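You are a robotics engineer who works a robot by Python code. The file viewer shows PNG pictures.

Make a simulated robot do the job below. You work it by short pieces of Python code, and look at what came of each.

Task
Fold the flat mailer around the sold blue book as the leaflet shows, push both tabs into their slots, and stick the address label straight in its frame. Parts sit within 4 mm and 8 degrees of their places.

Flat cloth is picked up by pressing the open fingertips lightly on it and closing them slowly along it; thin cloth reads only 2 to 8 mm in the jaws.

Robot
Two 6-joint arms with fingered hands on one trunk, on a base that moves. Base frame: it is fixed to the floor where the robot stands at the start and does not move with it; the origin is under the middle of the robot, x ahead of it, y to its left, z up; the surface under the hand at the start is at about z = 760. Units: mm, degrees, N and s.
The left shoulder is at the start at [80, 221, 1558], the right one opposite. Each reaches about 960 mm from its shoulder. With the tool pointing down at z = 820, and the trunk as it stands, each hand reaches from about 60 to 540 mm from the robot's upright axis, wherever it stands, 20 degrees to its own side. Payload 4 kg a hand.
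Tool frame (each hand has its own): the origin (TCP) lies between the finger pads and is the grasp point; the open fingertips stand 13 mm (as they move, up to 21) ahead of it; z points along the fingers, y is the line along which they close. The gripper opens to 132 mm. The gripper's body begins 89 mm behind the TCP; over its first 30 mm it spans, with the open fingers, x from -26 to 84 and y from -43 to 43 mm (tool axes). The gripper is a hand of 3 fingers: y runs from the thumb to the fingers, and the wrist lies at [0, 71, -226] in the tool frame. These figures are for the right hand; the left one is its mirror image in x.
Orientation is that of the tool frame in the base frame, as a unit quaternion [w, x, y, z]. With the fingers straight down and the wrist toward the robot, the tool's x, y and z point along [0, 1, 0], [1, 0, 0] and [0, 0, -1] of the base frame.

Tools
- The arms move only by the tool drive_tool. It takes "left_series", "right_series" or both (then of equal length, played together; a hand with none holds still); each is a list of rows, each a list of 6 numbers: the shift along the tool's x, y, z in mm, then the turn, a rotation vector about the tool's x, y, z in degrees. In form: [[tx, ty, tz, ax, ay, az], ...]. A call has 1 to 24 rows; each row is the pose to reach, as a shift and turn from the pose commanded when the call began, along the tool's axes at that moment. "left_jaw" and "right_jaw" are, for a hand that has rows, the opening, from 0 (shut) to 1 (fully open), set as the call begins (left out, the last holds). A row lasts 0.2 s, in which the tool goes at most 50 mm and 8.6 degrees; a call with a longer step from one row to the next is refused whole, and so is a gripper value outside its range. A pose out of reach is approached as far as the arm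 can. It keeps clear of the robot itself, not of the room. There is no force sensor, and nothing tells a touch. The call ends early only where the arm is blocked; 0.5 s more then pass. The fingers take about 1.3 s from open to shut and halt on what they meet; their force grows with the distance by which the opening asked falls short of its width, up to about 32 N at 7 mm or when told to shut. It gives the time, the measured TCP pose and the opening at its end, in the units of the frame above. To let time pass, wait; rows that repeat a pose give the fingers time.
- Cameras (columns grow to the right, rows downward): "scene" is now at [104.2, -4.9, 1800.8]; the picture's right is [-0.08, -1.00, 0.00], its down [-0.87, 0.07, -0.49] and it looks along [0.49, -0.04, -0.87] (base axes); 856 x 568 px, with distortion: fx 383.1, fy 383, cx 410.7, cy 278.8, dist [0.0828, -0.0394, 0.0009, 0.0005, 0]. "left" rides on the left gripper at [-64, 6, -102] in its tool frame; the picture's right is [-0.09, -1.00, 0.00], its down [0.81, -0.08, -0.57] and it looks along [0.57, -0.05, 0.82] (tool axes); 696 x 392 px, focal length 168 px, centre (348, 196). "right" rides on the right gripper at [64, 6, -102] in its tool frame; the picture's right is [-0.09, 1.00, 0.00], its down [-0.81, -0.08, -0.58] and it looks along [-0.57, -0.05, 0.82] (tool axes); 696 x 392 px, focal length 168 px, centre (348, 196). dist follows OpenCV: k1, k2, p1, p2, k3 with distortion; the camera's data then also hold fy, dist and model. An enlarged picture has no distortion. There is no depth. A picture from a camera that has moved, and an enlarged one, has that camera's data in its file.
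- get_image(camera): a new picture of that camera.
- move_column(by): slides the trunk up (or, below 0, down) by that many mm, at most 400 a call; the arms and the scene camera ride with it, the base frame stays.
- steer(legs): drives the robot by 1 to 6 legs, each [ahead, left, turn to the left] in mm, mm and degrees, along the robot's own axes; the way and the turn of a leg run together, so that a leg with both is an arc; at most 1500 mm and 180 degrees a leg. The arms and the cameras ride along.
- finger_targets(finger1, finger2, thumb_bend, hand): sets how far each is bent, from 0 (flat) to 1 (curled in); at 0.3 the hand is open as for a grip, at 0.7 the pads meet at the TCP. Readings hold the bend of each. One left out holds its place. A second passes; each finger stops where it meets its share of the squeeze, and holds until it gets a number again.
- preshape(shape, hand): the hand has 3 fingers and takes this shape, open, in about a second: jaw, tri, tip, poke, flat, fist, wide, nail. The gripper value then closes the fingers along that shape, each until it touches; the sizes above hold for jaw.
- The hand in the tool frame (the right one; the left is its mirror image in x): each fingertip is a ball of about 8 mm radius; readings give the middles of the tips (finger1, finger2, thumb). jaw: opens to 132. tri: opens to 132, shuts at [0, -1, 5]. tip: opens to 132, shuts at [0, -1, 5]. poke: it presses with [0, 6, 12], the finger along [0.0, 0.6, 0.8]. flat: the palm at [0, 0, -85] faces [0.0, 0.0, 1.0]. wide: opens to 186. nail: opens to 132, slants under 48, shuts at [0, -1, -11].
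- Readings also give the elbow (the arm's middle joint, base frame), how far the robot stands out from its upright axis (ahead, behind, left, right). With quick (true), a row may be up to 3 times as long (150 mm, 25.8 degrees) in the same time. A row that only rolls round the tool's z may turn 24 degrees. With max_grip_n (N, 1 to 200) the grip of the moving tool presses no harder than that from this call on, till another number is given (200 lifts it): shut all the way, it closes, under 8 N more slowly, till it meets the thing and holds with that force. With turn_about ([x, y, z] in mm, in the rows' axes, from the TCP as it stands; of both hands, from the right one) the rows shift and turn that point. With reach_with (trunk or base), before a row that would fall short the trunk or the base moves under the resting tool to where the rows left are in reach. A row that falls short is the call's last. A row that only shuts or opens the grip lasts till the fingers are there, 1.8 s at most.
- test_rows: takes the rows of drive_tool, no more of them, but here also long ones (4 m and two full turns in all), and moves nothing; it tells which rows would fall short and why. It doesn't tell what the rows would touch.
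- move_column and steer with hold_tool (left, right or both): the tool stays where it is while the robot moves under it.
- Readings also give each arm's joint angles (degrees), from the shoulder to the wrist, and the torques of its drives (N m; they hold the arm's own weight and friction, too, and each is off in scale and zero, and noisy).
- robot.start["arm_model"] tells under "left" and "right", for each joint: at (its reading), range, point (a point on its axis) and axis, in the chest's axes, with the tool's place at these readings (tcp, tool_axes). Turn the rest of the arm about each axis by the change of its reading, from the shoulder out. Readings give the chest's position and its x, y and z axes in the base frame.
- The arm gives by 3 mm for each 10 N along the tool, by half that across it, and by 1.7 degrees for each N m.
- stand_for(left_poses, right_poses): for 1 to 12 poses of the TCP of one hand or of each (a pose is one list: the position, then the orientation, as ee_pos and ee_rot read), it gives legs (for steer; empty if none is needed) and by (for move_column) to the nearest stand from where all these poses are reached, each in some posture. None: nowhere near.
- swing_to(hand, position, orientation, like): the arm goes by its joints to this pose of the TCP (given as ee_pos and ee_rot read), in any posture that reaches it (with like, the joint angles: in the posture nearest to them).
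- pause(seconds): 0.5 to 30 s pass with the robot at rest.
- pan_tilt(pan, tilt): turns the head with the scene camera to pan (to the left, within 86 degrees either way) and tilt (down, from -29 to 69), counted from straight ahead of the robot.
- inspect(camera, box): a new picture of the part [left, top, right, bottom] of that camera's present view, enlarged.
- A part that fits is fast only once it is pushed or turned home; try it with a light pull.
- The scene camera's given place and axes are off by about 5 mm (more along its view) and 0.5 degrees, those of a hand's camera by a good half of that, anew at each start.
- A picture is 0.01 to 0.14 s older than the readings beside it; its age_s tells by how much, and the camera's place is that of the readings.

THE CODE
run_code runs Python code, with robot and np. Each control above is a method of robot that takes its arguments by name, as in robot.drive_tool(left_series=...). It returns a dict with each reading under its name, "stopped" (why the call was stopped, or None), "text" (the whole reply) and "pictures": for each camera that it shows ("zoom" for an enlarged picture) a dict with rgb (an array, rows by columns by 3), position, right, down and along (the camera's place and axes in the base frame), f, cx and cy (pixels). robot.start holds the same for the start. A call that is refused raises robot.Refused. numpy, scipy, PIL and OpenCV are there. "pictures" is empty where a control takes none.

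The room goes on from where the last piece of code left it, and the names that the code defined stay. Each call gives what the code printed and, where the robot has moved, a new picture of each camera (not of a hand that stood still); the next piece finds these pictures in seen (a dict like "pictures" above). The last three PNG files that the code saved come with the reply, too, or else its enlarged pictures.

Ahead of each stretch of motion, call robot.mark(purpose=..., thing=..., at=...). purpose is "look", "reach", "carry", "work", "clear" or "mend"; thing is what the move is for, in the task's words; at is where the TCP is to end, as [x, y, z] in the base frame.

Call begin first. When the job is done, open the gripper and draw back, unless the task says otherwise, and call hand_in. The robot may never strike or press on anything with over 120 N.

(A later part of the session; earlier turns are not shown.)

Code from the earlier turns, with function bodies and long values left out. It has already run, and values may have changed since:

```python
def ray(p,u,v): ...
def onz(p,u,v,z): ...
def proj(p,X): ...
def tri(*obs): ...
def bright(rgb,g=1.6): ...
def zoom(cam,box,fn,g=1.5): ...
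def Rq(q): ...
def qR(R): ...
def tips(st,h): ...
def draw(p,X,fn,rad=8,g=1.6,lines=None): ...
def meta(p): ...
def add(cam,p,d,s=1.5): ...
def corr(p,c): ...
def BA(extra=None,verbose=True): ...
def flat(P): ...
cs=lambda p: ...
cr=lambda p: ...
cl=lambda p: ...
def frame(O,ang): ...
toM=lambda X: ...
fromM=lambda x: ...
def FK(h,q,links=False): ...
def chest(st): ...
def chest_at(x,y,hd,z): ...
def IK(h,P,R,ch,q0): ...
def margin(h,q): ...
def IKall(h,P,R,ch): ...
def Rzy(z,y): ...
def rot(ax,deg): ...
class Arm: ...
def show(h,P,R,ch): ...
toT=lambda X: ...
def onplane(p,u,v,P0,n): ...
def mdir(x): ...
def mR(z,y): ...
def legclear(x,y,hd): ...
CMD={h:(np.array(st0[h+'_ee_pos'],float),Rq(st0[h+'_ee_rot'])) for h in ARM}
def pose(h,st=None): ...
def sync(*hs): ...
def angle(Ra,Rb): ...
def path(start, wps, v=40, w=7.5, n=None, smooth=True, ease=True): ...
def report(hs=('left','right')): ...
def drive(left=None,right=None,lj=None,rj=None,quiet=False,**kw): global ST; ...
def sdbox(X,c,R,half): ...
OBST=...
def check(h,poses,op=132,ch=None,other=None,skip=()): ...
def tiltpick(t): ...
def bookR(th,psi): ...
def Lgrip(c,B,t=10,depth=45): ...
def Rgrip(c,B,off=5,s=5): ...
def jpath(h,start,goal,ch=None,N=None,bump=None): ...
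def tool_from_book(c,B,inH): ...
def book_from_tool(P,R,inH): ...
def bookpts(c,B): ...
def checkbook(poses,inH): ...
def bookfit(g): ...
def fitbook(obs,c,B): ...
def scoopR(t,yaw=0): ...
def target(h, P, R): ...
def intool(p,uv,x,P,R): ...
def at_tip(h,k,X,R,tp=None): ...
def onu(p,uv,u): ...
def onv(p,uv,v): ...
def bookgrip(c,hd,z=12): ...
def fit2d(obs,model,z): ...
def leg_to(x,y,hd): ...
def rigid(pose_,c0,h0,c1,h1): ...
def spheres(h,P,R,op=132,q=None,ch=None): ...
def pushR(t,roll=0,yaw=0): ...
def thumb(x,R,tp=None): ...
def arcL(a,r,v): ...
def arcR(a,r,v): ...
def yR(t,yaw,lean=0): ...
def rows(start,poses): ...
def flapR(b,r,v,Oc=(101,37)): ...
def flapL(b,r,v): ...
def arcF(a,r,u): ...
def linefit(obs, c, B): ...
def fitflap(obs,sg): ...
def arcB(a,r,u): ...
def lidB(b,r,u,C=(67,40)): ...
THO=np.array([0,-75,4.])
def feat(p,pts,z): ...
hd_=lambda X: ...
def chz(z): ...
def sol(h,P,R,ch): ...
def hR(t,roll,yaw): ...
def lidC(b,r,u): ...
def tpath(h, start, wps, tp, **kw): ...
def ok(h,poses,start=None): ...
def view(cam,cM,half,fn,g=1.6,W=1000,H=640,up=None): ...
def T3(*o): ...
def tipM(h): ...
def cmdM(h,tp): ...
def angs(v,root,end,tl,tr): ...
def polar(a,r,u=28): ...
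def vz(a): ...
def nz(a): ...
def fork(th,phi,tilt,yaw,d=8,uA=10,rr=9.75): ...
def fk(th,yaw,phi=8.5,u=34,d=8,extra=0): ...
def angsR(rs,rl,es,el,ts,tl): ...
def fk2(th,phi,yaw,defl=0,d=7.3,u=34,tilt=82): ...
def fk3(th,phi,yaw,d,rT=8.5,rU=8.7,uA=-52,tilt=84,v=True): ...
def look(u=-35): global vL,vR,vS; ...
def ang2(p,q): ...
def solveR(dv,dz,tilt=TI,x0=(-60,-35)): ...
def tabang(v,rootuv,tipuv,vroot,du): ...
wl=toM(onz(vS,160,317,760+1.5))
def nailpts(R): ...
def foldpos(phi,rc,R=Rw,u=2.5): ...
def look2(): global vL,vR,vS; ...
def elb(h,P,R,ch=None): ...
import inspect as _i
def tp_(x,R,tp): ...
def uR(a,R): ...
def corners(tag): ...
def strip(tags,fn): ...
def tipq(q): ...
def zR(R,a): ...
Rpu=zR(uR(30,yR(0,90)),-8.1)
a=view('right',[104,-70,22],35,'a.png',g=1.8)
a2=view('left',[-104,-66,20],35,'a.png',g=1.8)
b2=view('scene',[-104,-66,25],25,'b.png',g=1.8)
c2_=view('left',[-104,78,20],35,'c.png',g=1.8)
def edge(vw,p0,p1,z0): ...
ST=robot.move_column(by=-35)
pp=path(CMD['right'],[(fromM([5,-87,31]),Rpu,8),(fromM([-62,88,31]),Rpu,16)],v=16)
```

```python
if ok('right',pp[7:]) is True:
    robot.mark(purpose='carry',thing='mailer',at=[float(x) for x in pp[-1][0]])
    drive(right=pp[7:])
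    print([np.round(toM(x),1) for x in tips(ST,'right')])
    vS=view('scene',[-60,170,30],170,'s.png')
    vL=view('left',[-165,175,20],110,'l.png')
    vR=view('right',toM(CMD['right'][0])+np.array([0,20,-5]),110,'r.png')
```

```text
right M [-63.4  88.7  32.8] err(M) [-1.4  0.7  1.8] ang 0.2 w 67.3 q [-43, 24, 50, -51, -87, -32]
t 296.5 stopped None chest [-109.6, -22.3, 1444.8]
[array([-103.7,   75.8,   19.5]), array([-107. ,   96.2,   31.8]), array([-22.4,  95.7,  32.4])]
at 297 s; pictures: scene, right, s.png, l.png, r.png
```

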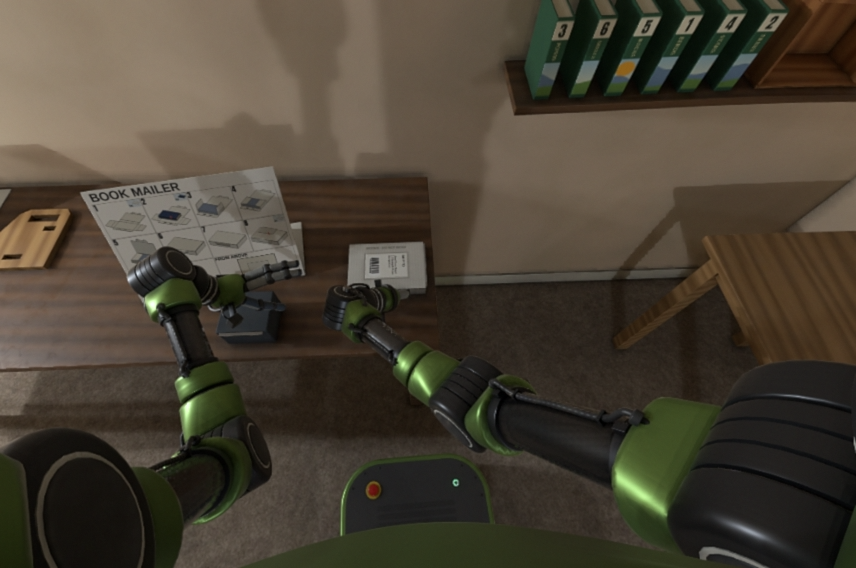

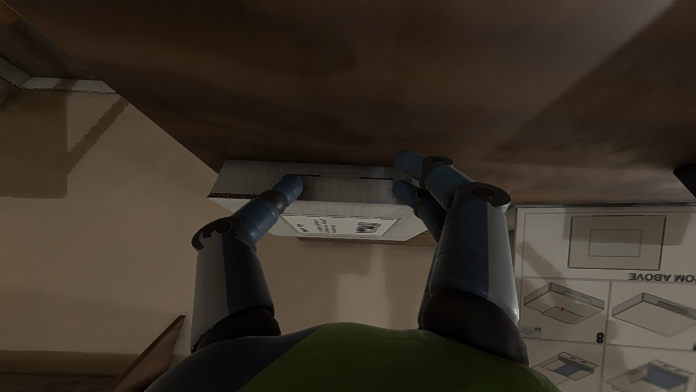

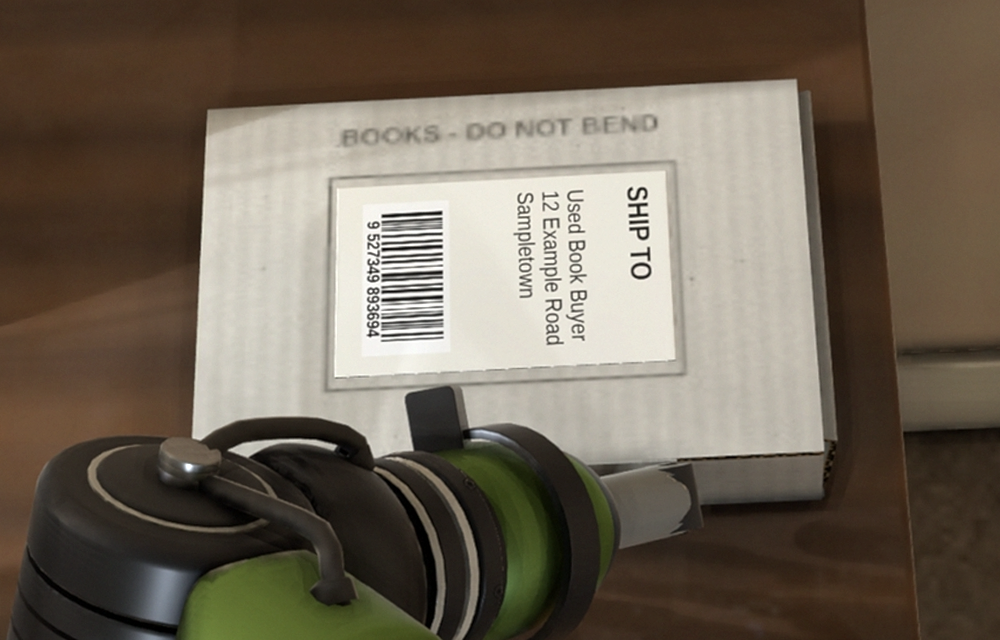

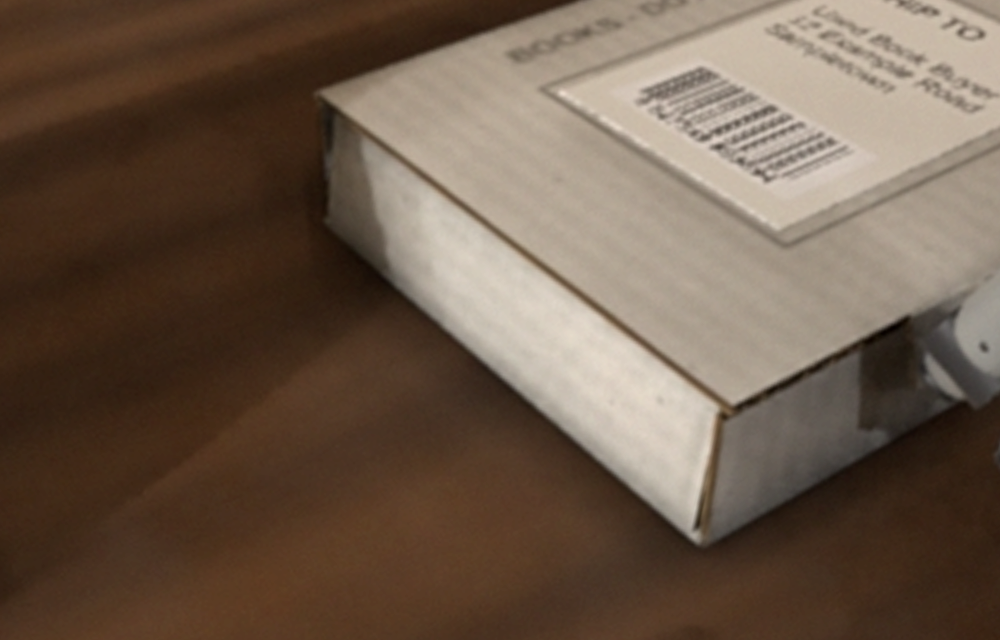

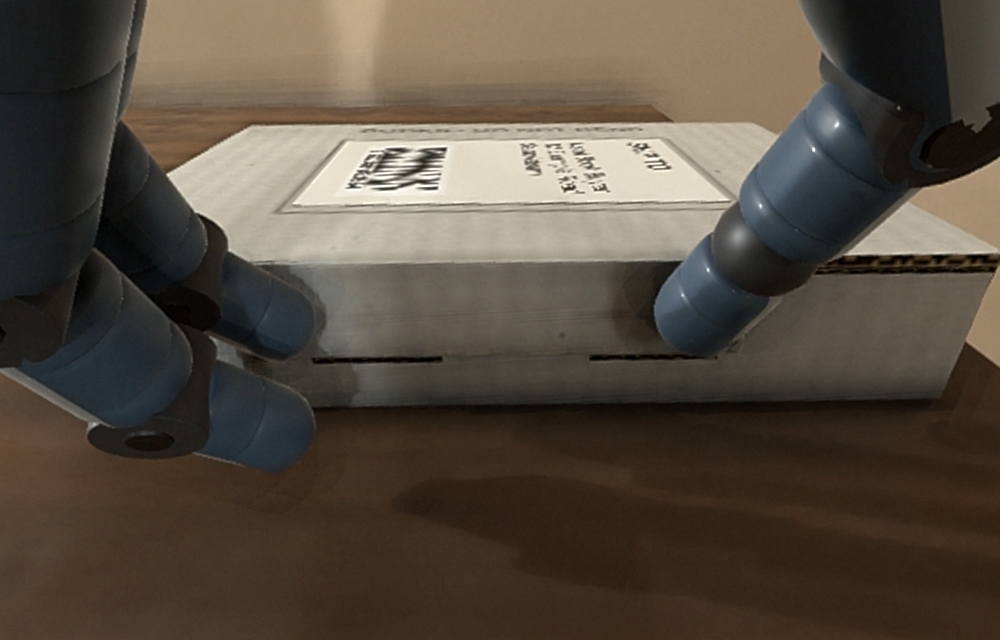

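```python
P0,R0=CMD['right']
pa=path((P0,R0),[(P0+mdir([0,-22,8]),R0)],v=12)
Rend=uR(25,yR(20,75))
pb=path(pa[-1],[(P0+mdir([25,-70,60]),uR(28,yR(6,85))),(fromM([90,-30,170]),Rend)],v=40,w=7)
print(len(pa),len(pb),ok('right',pa),ok('right',pb,start=pa[-1]))
ob=OBST.pop('book')
OBST['book']=(fromM([-58,180,20]),ob[1],ob[2])
check('right',pb,132,other=([CMD['left']]*len(pb),132))
if ok('right',pa) is True and ok('right',pb,start=pa[-1]) is True:
    robot.mark(purpose='clear',thing='mailer',at=[float(x) for x in pb[-1][0]])
    drive(right=pa,quiet=True)
    drive(right=pb,rj=132/186)
    vS=view('scene',[-58,175,30],150,'s.png')
    a2=view('left',[-160,105,20],30,'a.png',g=2.2)
    c2_=view('left',[-165,250,20],30,'c.png',g=2.2)
```

```text
2 8 True True
right 8 rows; margin (12, 3, [-41, 2, 96, -38, -103, -38]) jump 12 end [-23, -14, 122, -26, -98, -51] {'table': (30, 0, 0), 'book': (33, 0, 10), 'hand': (84, 0, (18, 5))}
right M [ 90.7 -29.9 168.9] err(M) [ 0.7  0.1 -1.1] ang 0.3 w 130.8 q [-24, -14, 122, -26, -98, -50]
t 299.6 stopped None chest [-109.2, -23.3, 1445.8]
at 300 s; pictures: scene, right, s.png, a.png, c.png
```

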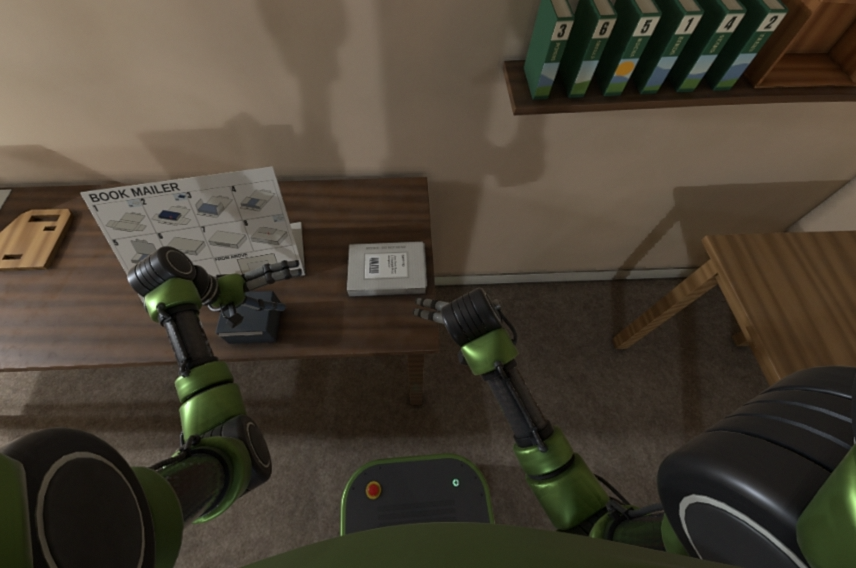

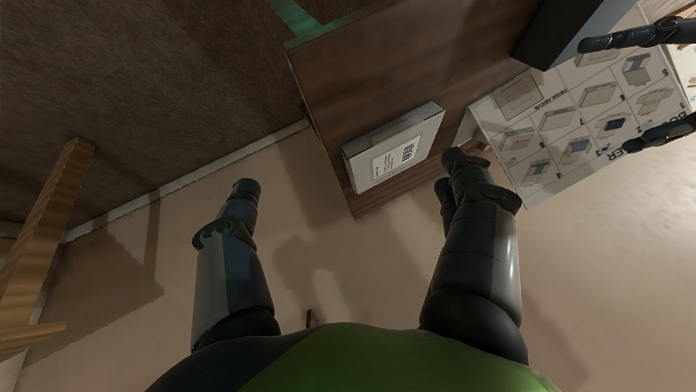

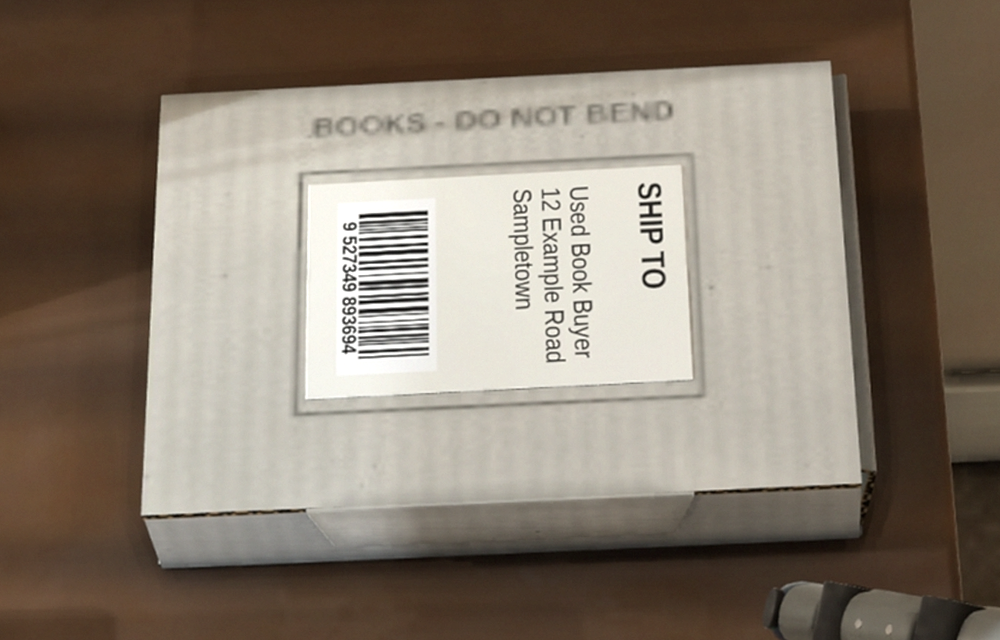

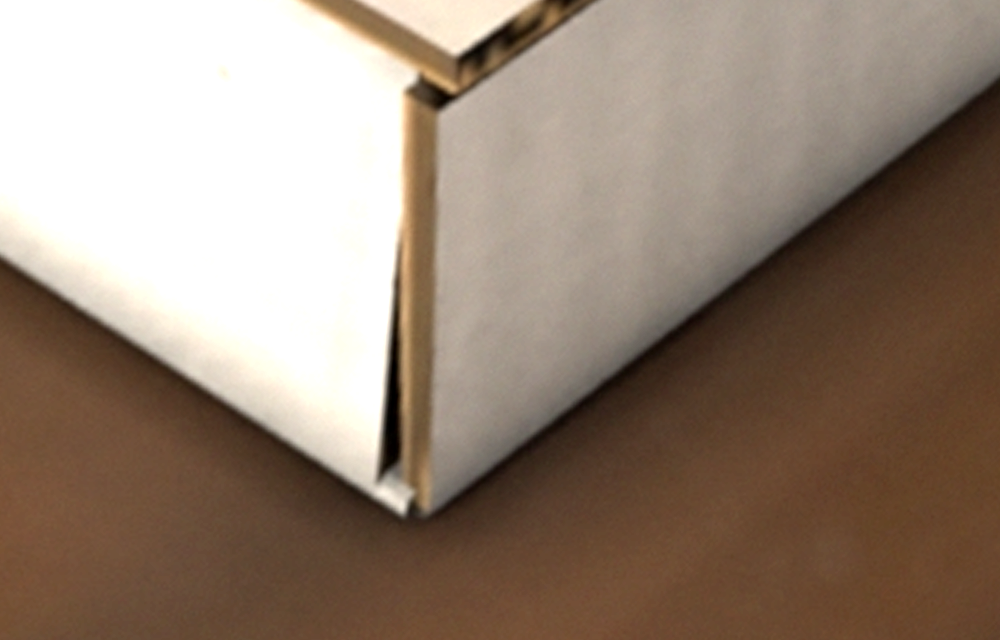

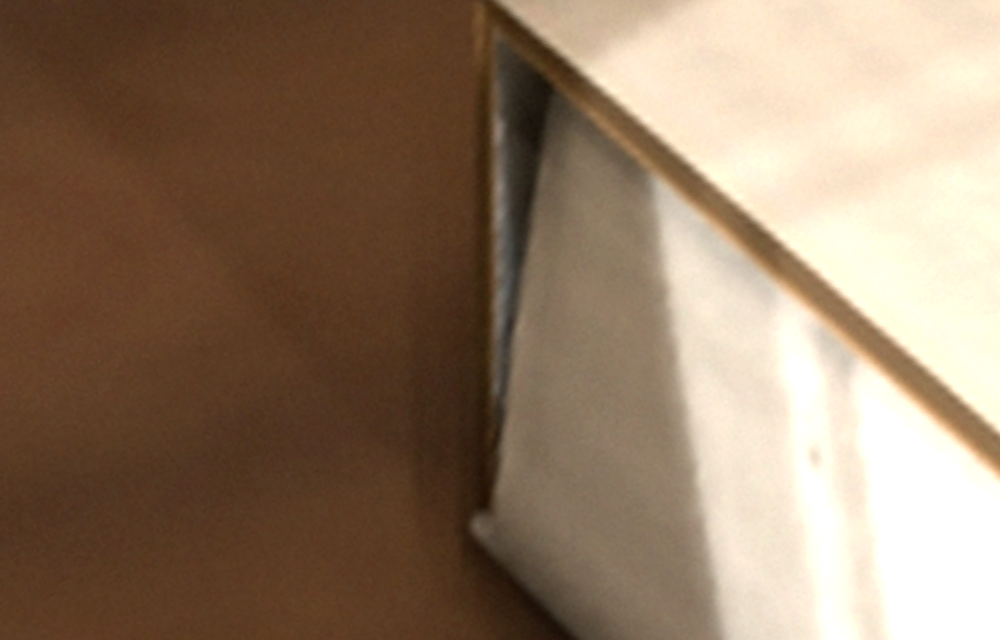

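```python
L=np.array([toM(onz(vS,x,y,800.5)) for x,y in ((305,399),(693,380),(682,165),(308,184))])
Fm=np.array([toM(onz(vS,x,y,799.5)) for x,y in ((296,415),(704,395),(692,154),(301,173))])
ang=lambda Q: np.degrees(np.arctan2(*((Q[1]+Q[2]-Q[0]-Q[3])[[1,0]])))
print('label-frame',np.round(L.mean(0)-Fm.mean(0),2),ang(L),ang(Fm),'centre',Fm.mean(0))
psi=np.radians(ang(Fm)); eu=np.array([np.cos(psi),np.sin(psi),0]); ev=np.array([-np.sin(psi),np.cos(psi),0])
def lean(vw,p0,p1,z0):
    B=toM(onz(vw,p0[0],p0[1],760+z0)); C=toM(vw['position']); D=toM(onz(vw,p1[0],p1[1],760+20))-C
    T=C+D*((B-C)@ev)/(D@ev); d=T-B
    return np.round(B,1),round(d@eu,2),round(d[2],1),round(np.degrees(np.arctan2(d@eu,d[2])),1)
print('left wall back edge',lean(c2_,(493,520),(553,90),2.5))
print('back wall edge',lean(c2_,(490,505),(497,42),2.5))
print('left wall front edge',lean(a2,(378,482),(417,78),2.5))
print('front wall edge',lean(a2,(430,510),(440,112),1.5))
a3=view('right',[48,108,20],35,'a.png',g=2.0)
b3=view('right',[-55,103,22],75,'b.png',g=2.0)
```

```text
label-frame [-0.3 -0.   1. ] 0.8054142305997216 0.7331384559942121 centre [-58.  182.6  39.5]
left wall back edge (array([-163.2,  254.3,    2.5]), np.float64(4.13), np.float64(29.6), np.float64(8.0))
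back wall edge (array([-162.5,  255.9,    2.5]), np.float64(0.51), np.float64(32.9), np.float64(0.9))
left wall front edge (array([-162.4,  113.3,    2.5]), np.float64(4.1), np.float64(30.6), np.float64(7.6))
front wall edge (array([-161.2,  109.9,    1.5]), np.float64(1.3), np.float64(32.0), np.float64(2.3))
at 300 s; pictures: a.png, b.png
```

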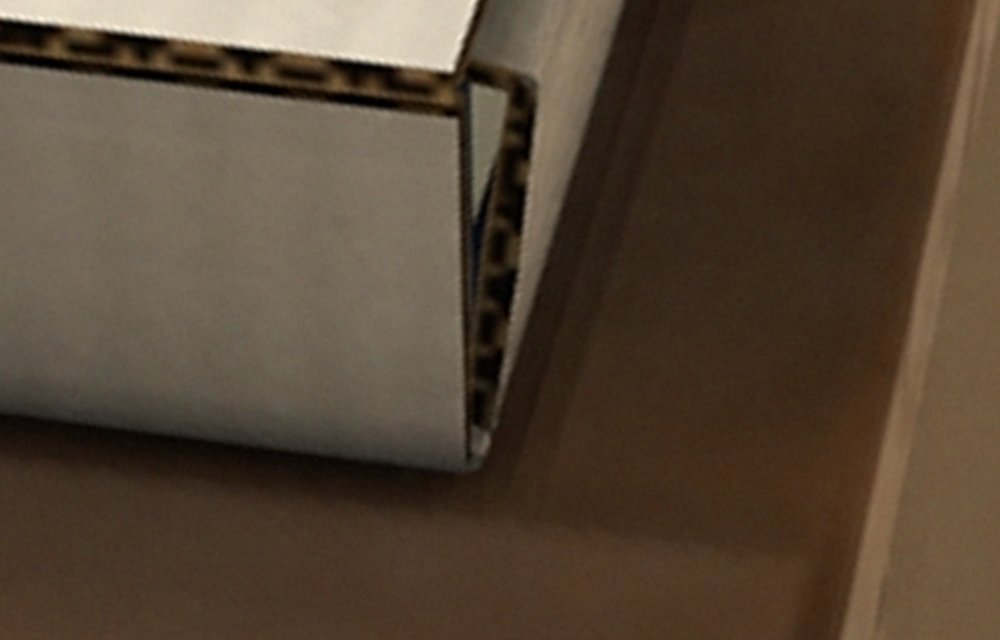

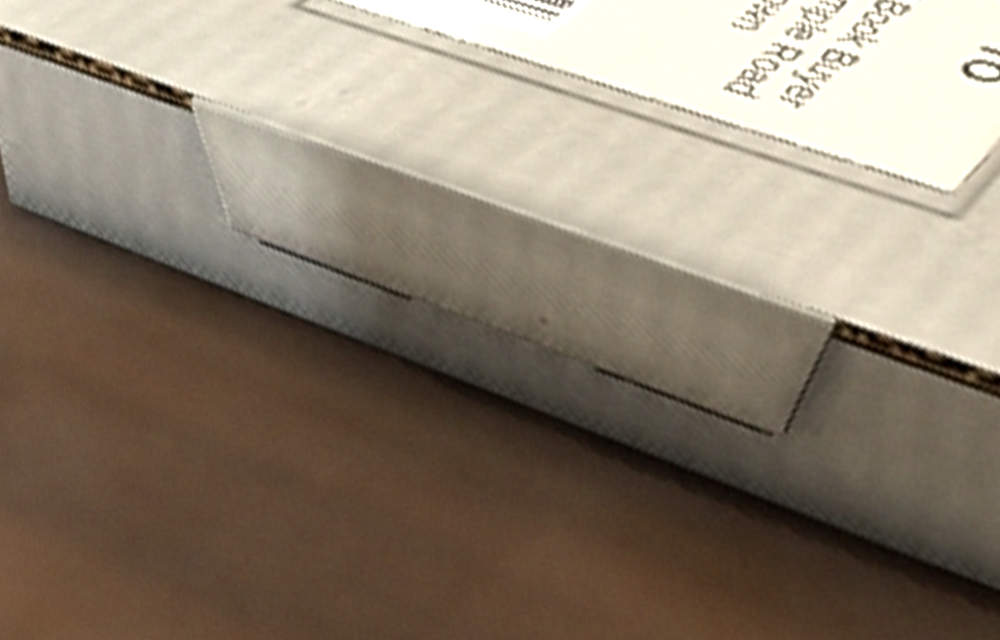

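```python
print('right wall outer',lean(a3,(490,440),(537,88),2.5))
print('front wall right edge',lean(a3,(468,462),(458,116),1.5))
print(toM(a3['position']))
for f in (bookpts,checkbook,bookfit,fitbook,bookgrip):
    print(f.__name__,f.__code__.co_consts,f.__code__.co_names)
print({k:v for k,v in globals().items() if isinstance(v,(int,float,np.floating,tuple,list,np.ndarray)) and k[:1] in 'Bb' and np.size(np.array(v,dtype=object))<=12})
a4=view('right',[46,112,22],16,'a.png',g=2.6)
```

```text
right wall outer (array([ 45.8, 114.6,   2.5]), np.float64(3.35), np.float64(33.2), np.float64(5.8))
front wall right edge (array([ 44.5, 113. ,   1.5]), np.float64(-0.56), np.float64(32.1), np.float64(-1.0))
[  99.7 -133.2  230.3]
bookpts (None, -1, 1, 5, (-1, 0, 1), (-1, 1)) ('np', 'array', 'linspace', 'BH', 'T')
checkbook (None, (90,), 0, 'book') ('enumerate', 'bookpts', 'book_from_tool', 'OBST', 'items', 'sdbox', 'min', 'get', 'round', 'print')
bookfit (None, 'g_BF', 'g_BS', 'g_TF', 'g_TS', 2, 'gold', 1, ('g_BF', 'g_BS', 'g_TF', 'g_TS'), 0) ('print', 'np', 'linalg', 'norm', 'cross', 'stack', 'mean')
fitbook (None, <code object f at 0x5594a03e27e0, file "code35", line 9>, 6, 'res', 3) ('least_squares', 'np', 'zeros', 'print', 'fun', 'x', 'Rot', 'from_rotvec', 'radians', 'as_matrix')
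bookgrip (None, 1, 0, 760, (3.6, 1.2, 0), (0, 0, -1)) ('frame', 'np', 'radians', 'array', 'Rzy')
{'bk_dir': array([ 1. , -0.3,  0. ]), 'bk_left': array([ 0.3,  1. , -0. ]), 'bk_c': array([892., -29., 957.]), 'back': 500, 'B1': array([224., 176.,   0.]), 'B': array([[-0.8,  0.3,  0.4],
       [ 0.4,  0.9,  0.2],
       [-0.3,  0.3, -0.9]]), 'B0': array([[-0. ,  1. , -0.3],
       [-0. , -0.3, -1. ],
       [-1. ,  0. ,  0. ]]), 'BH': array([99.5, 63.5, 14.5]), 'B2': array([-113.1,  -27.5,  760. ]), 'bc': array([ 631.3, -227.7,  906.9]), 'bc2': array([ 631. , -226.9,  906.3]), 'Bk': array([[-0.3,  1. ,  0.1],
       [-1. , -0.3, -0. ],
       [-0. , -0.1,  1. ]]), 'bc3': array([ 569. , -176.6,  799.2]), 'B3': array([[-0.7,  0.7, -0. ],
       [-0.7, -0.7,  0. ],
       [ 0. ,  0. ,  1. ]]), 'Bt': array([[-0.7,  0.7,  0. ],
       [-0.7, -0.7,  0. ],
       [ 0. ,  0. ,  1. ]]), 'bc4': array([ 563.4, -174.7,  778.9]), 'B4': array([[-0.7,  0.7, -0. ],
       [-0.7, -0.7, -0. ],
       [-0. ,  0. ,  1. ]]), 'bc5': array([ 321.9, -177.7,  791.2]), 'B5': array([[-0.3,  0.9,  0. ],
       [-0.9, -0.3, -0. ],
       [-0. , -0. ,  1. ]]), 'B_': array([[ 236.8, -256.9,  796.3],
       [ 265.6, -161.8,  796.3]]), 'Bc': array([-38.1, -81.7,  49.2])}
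at 300 s; pictures: a.png
```

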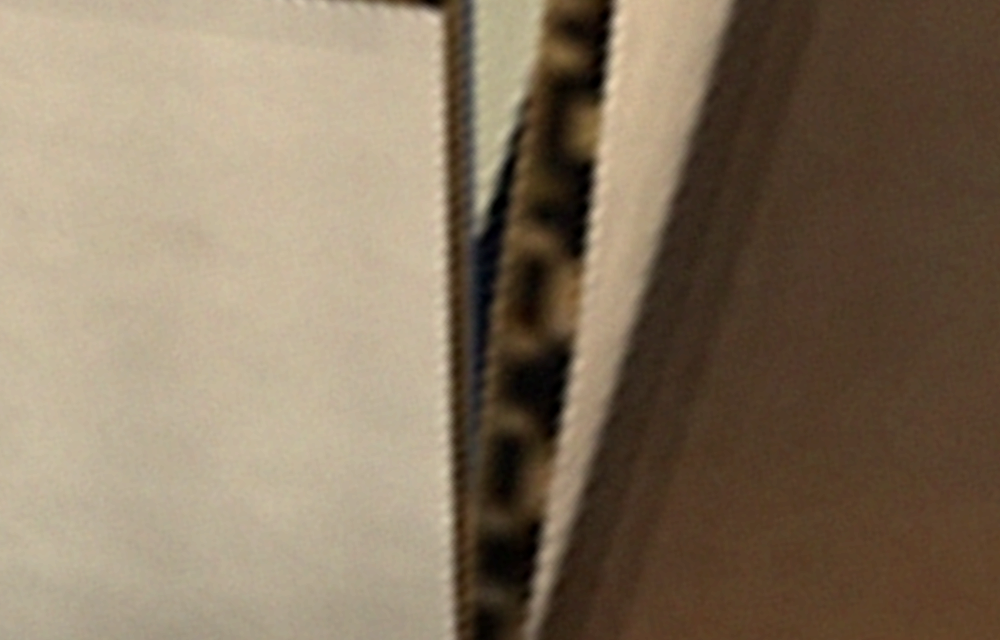

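```python
LC=np.array([toM(onz(vS,x,y,799.5)) for x,y in ((141,515),(862,484),(831,61),(161,96))]); print(np.round(LC,1))
ch=chest(ST)
for t,y in ((68,45),(68,55),(60,50),(68,65),(60,65)):
    R=yR(t,y); P,R=tp_([56,145,26],R,THO); print('R',t,y,sol('right',P,R,ch))
for t,y in ((62,-45),(62,-55),(62,-65),(55,-55),(68,-55)):
    R=hR(t,0,y); P,R=tp_([-172,145,39],R,THO); print('L',t,y,sol('left',P,R,ch)); check('left',[(P,R)],132,skip=('book',))
print(cmdM('left',THO),cmdM('right',THO))
```

```text
[[-161.5  107.6   39.5]
 [  46.6  109.7   39.5]
 [  45.   258.2   39.5]
 [-163.2  255.5   39.5]]
R 68 45 (53, [-5, 8, 76, 19, -62, -43])
R 68 55 (49, [-2, 11, 72, 23, -66, -56])
R 60 50 (44, [-6, 13, 73, 14, -71, -44])
R 68 65 (45, [0, 15, 67, 26, -70, -68])
R 60 65 (41, [-4, 17, 67, 18, -74, -62])
L 62 -45 (41, [3, 13, 74, 18, -74, -54])
left 1 rows; margin (41, 0, [3, 13, 74, 18, -74, -54]) jump 0 end [3, 13, 74, 18, -74, -54] {'table': (30, 0, 10)}
L 62 -55 (39, [5, 17, 69, 20, -76, -66])
left 1 rows; margin (39, 0, [5, 17, 69, 20, -76, -66]) jump 0 end [5, 17, 69, 20, -76, -66] {'table': (30, 0, 10)}
L 62 -65 (37, [6, 21, 63, 22, -78, -77])
left 1 rows; margin (37, 0, [6, 21, 63, 22, -78, -77]) jump 0 end [6, 21, 63, 22, -78, -77] {'table': (30, 0, 10)}
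L 55 -55 (35, [2, 19, 68, 13, -80, -61])
left 1 rows; margin (35, 0, [2, 19, 68, 13, -80, -61]) jump 0 end [2, 19, 68, 13, -80, -61] {'table': (30, 0, 10)}
L 68 -55 (42, [8, 16, 68, 26, -73, -71])
left 1 rows; margin (42, 0, [8, 16, 68, 26, -73, -71]) jump 0 end [8, 16, 68, 26, -73, -71] {'table': (31, 0, 10)}
[-301.8   29.2  111.9] [156.8 -33.8 135.8]
at 300 s; pictures: none, as the robot has not moved
```

```python
Rsr=yR(66,55); Rsl=hR(62,0,-58)
pr=tpath('right',CMD['right'],[([78,135,58],Rsr),([64,146,26],Rsr,18)],THO,v=36,w=7)
n=len(pr)
pl=tpath('left',CMD['left'],[([-190,135,62],Rsl),([-176,144,37.5],Rsl,18)],THO,n=n)
print(n,len(pl),ok('right',pr),ok('left',pl))
check('right',pr,132,other=(pl,132)); check('left',pl,132)
for (a_,A),(b_,B_2) in zip(pl,pr): print(np.round(toM(a_+A@THO)),np.round(toM(b_+B_2@THO)))
if ok('right',pr) is True and ok('left',pl) is True:
    robot.mark(purpose='mend',thing='mailer side walls',at=[float(x) for x in pr[-1][0]])
    drive(left=pl,right=pr)
    print(tipM('left'),tipM('right'))
    vS=view('scene',[-58,175,30],150,'s.png')
    vL=view('left',[-162,130,22],45,'l.png',g=1.8)
    vR=view('right',[47,130,22],45,'r.png',g=1.8)
    tq0={h:np.array(ST[h+'_joint torques']) for h in ('left','right')}
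```

```text
10 10 True True
right 10 rows; margin (18, 0, [-20, -11, 119, -22, -97, -51]) jump 7 end [-2, 12, 72, 21, -68, -55] {'book': (6, 9, 10), 'hand': (98, 9, (0, 5)), 'table': (18, 9, 10)}
left 10 rows; margin (14, 0, [23, 11, 89, 22, -101, -91]) jump 5 end [6, 18, 67, 21, -77, -70] {'disp': (43, 0, 11), 'table': (29, 9, 10), 'book': (2, 9, 10)}
[-288.   43.  108.] [149. -13. 131.]
[-264.   66.  101.] [134.  22. 121.]
[-243.   87.   94.] [121.  53. 111.]
[-225.  104.   86.] [108.  80. 100.]
[-210.  119.   78.] [ 97. 102.  88.]
[-198.  129.   69.] [ 88. 119.  75.]
[-189.  136.   61.] [ 80. 132.  62.]
[-182.  140.   52.] [ 73. 140.  48.]
[-177.  143.   42.] [ 67. 145.  33.]
[-176.  144.   38.] [ 64. 146.  26.]
left M [-147.   161.9  105.3] err(M) [ 2.1  1.1 -0.3] ang 0.5 w 131.8 q [6, 18, 68, 21, -78, -70]
right M [ 44.1 161.6  95.4] err(M) [ 2.1  0.2 -0.7] ang 0.2 w 130.8 q [-2, 11, 74, 21, -69, -55]
t 302.8 stopped None chest [-109.2, -24.0, 1444.8]
[-174.2  144.6   37.4] [ 66.7 145.8  24.5]
at 303 s; pictures: scene, right, left, s.png, l.png, r.png
```

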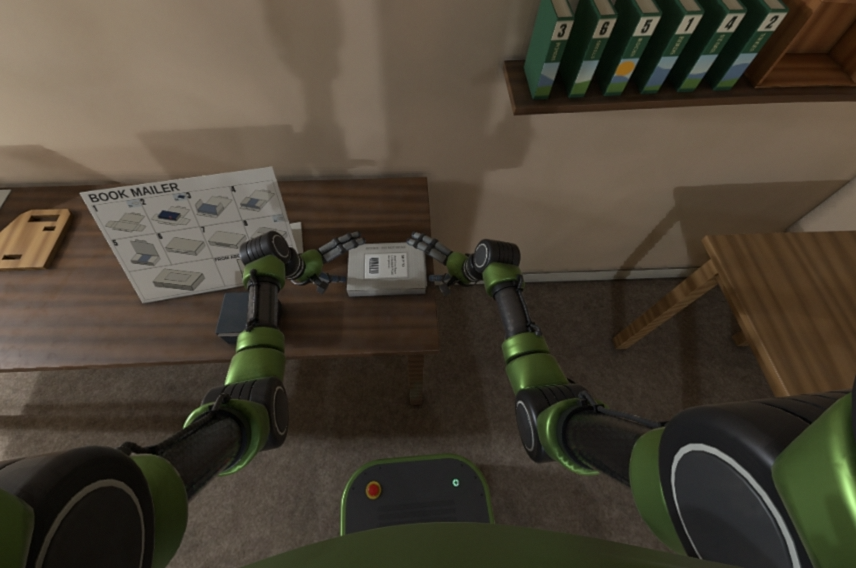

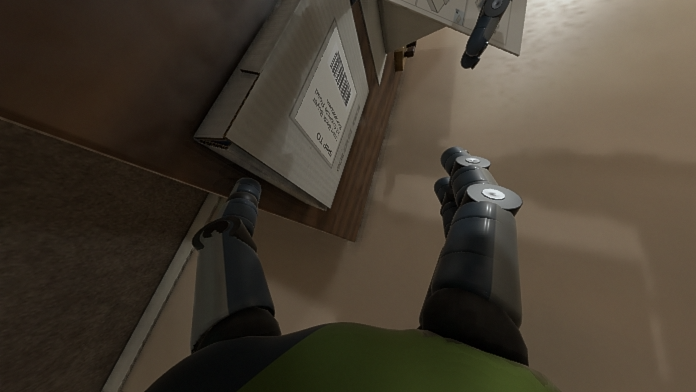

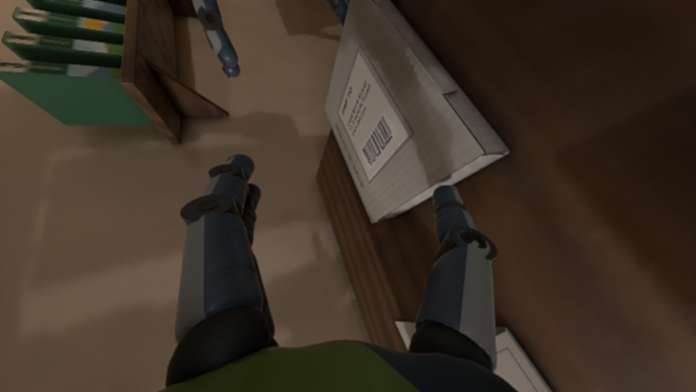

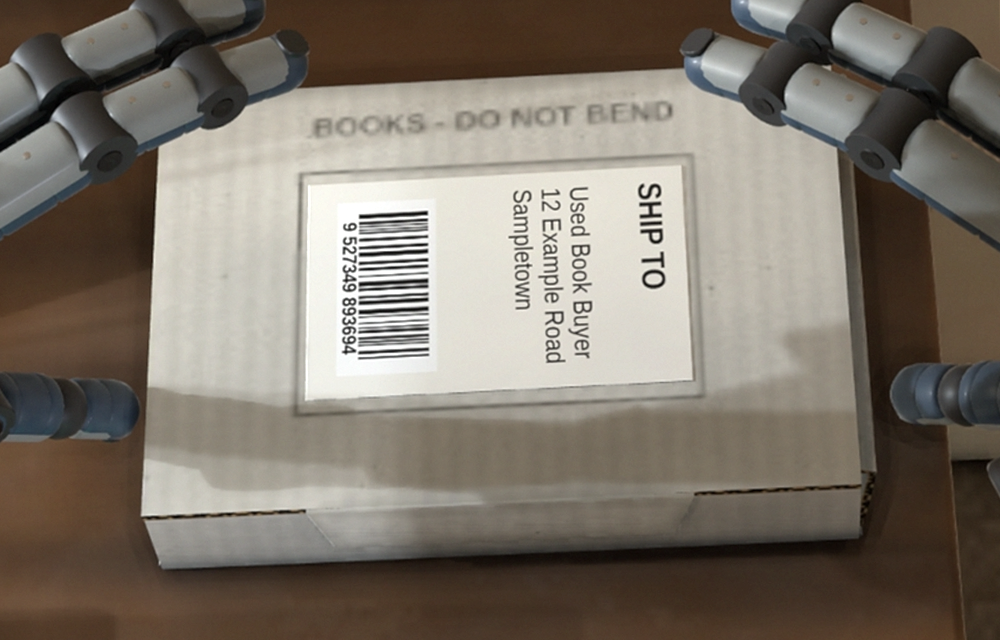

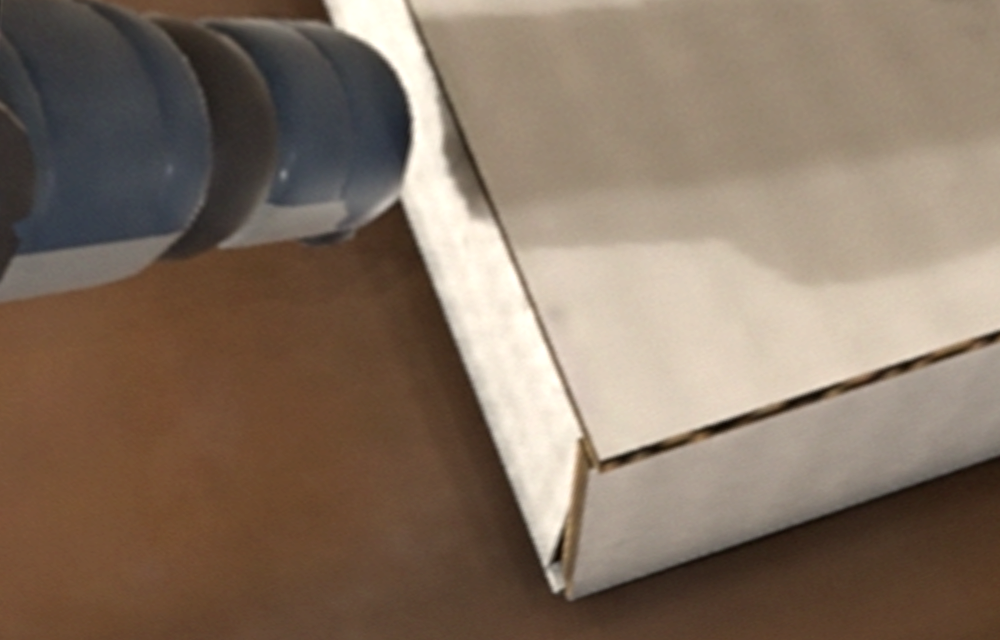

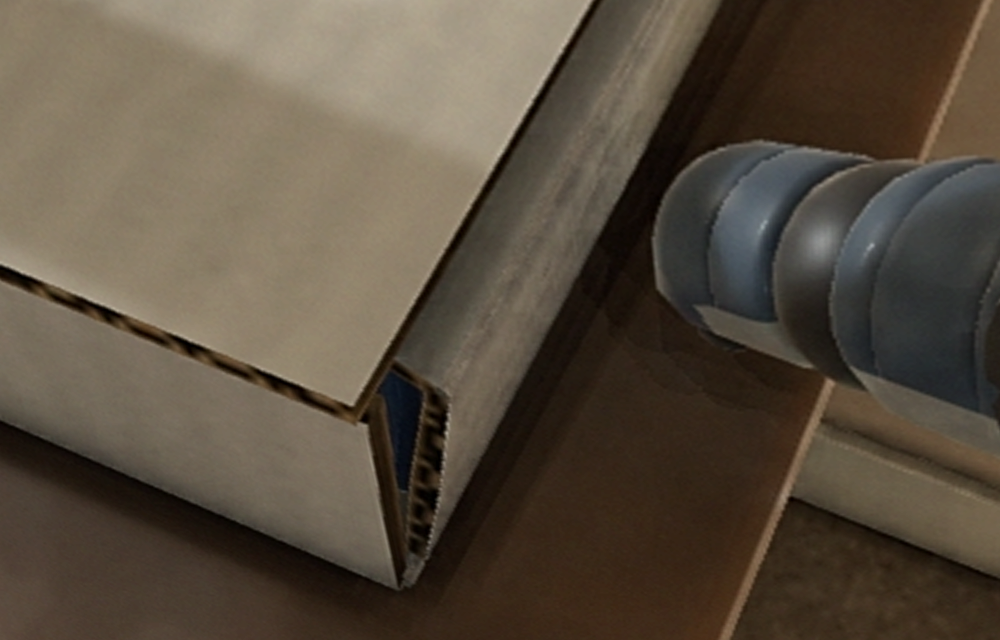

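```python
def walls(tag):
    global wl,wr,ws
    wl=view('left',[-162,112,18],24,tag+'a.png',g=1.7)
    wr=view('right',[46,114,20],26,tag+'b.png',g=1.9)
    ws=view('scene',[46,116,25],26,tag+'c.png',g=1.7)
walls('w0'); wl0,wr0,ws0=wl,wr,ws
pr=[tp_([u,146,26],Rsr,THO) for u in (60,56.5,54.5,52.5,51)]
pl=[tp_([u,144,37.5],Rsl,THO) for u in (-174,-172.5,-172.3,-172.3,-172.3)]
if ok('right',pr) is True and ok('left',pl) is True:
    robot.mark(purpose='mend',thing='mailer side walls',at=[float(x) for x in pr[-1][0]])
    drive(left=pl,right=pr)
    print(tipM('left'),tipM('right'))
    for h in tq0: print(h,np.round(np.array(ST[h+'_joint torques'])-tq0[h],2))
    walls('w1')
    vS=view('scene',[-58,175,30],150,'s.png')
    strip(['w0','w1'],'cmp.png')
```

```text
left M [-141.6  161.2  104.8] err(M) [ 3.8  0.4 -0.8] ang 0.3 w 132.2 q [5, 17, 68, 21, -78, -69]
right M [ 30.1 161.9  96.9] err(M) [1.1 0.5 0.8] ang 0.7 w 131.4 q [-4, 11, 74, 20, -68, -53]
t 304.3 stopped None chest [-109.3, -24.4, 1444.8]
[-168.6  143.8   36. ] [ 53.3 145.9  26.2]
left [-0.8 -0.4 -0.3  0.3  0.1 -0.1  0.1]
right [-2.1  0.1  0.6 -0.1  0.8  0.   0.1]
at 304 s; pictures: scene, right, left, w1c.png, s.png, cmp.png
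```

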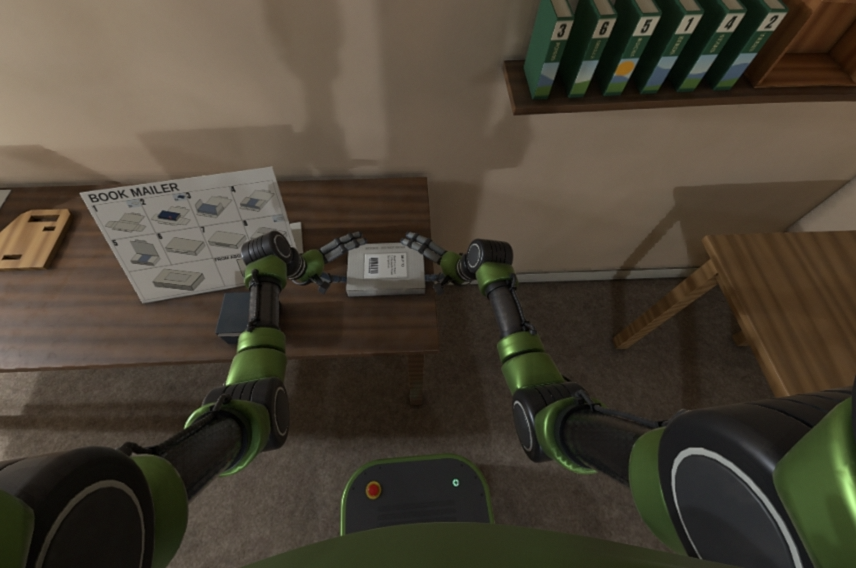

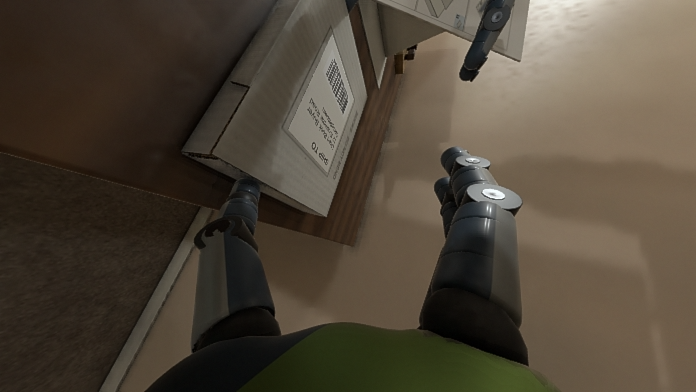

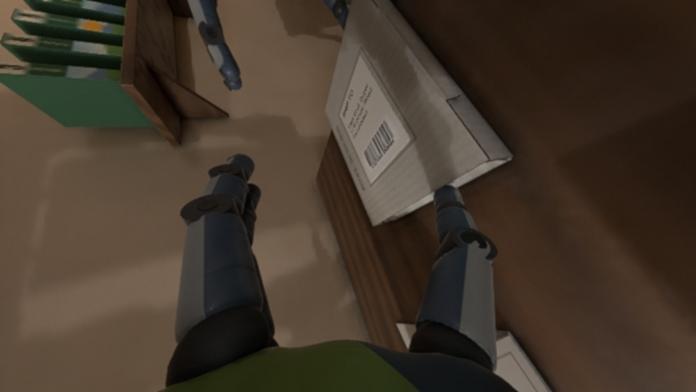

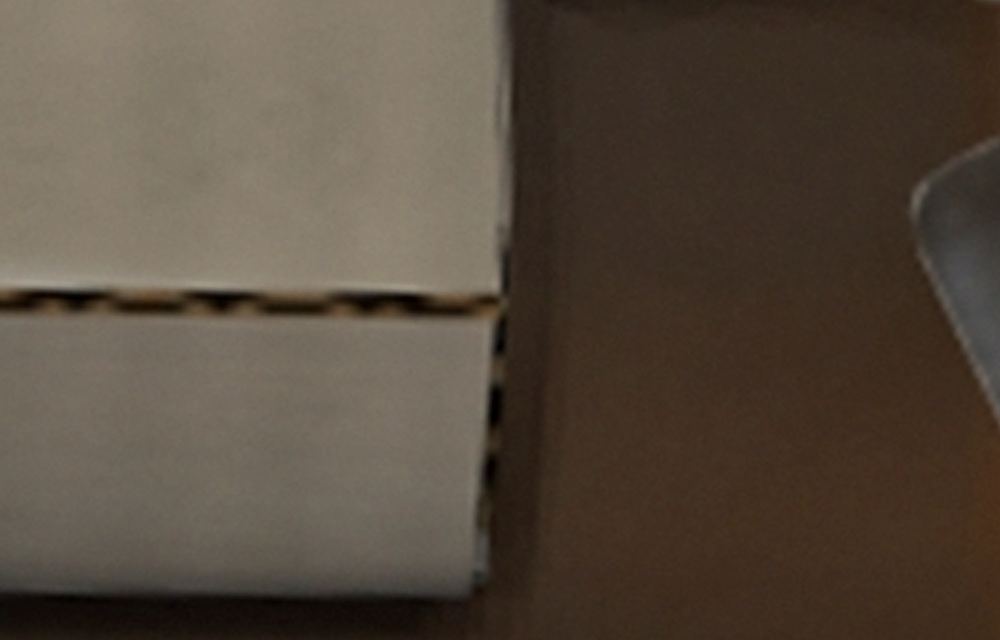

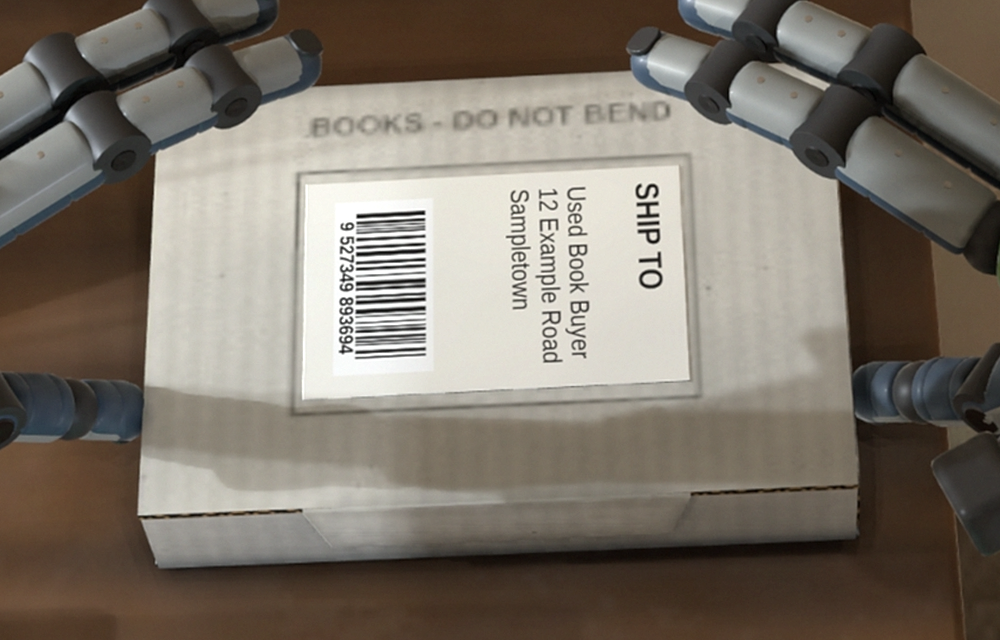

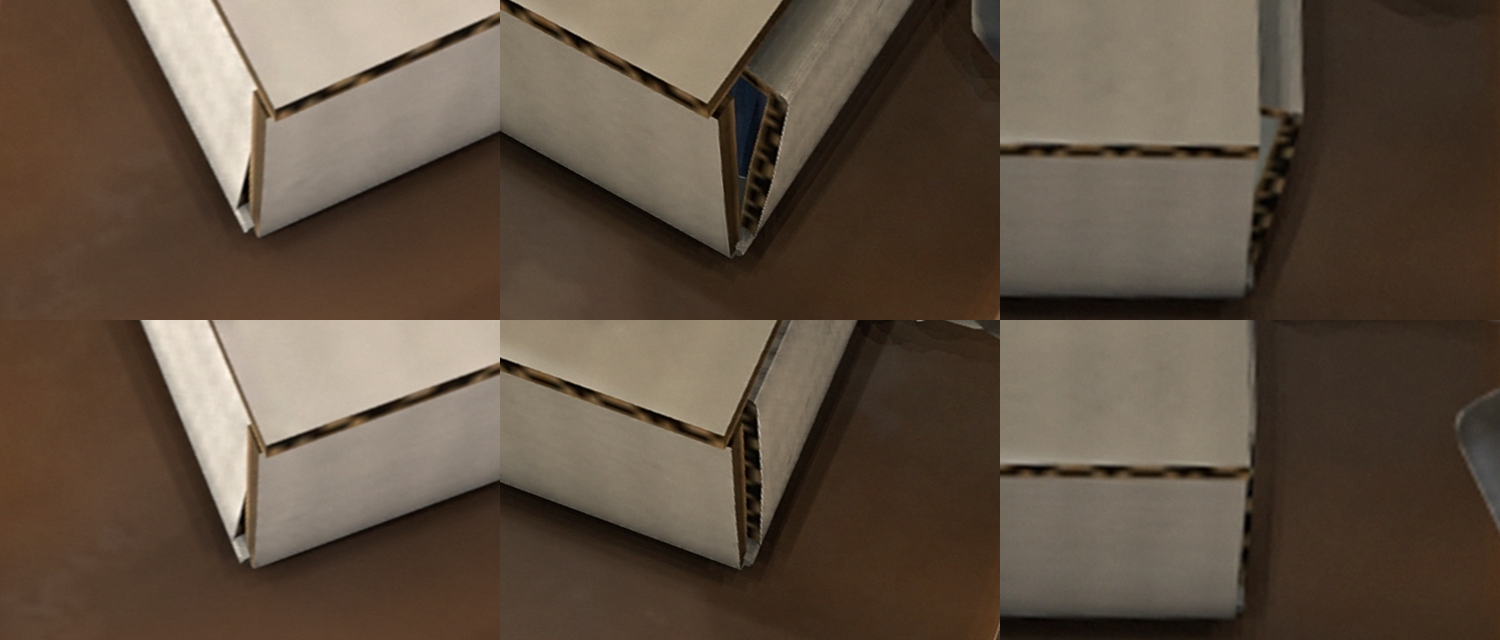

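```python
pr=[tp_([u,146,25.5],Rsr,THO) for u in (49.8,48.6,47.5)]
if ok('right',pr) is True:
    robot.mark(purpose='mend',thing='mailer side walls',at=[float(x) for x in pr[-1][0]])
    drive(right=pr)
    print(tipM('left'),tipM('right'))
    for h in tq0: print(h,np.round(np.array(ST[h+'_joint torques'])-tq0[h],2))
    walls('w2')
    vS=view('scene',[-58,175,30],150,'s.png')
    strip(['w1','w2'],'cmp.png')
```

```text
right M [ 27.2 161.2  97.5] err(M) [ 1.7 -0.2  1.9] ang 0.9 w 131.2 q [-4, 11, 74, 20, -68, -53]
t 305.3 stopped None chest [-109.2, -24.3, 1444.7]
[-172.2  144.7   35.9] [ 50.5 145.2  26.9]
left [-1.8 -0.5 -0.6  0.9  0.5 -0.1 -0.1]
right [-2.6 -0.4 -0.2 -0.   1.   0.   0. ]
at 305 s; pictures: scene, w2c.png, s.png, cmp.png
```

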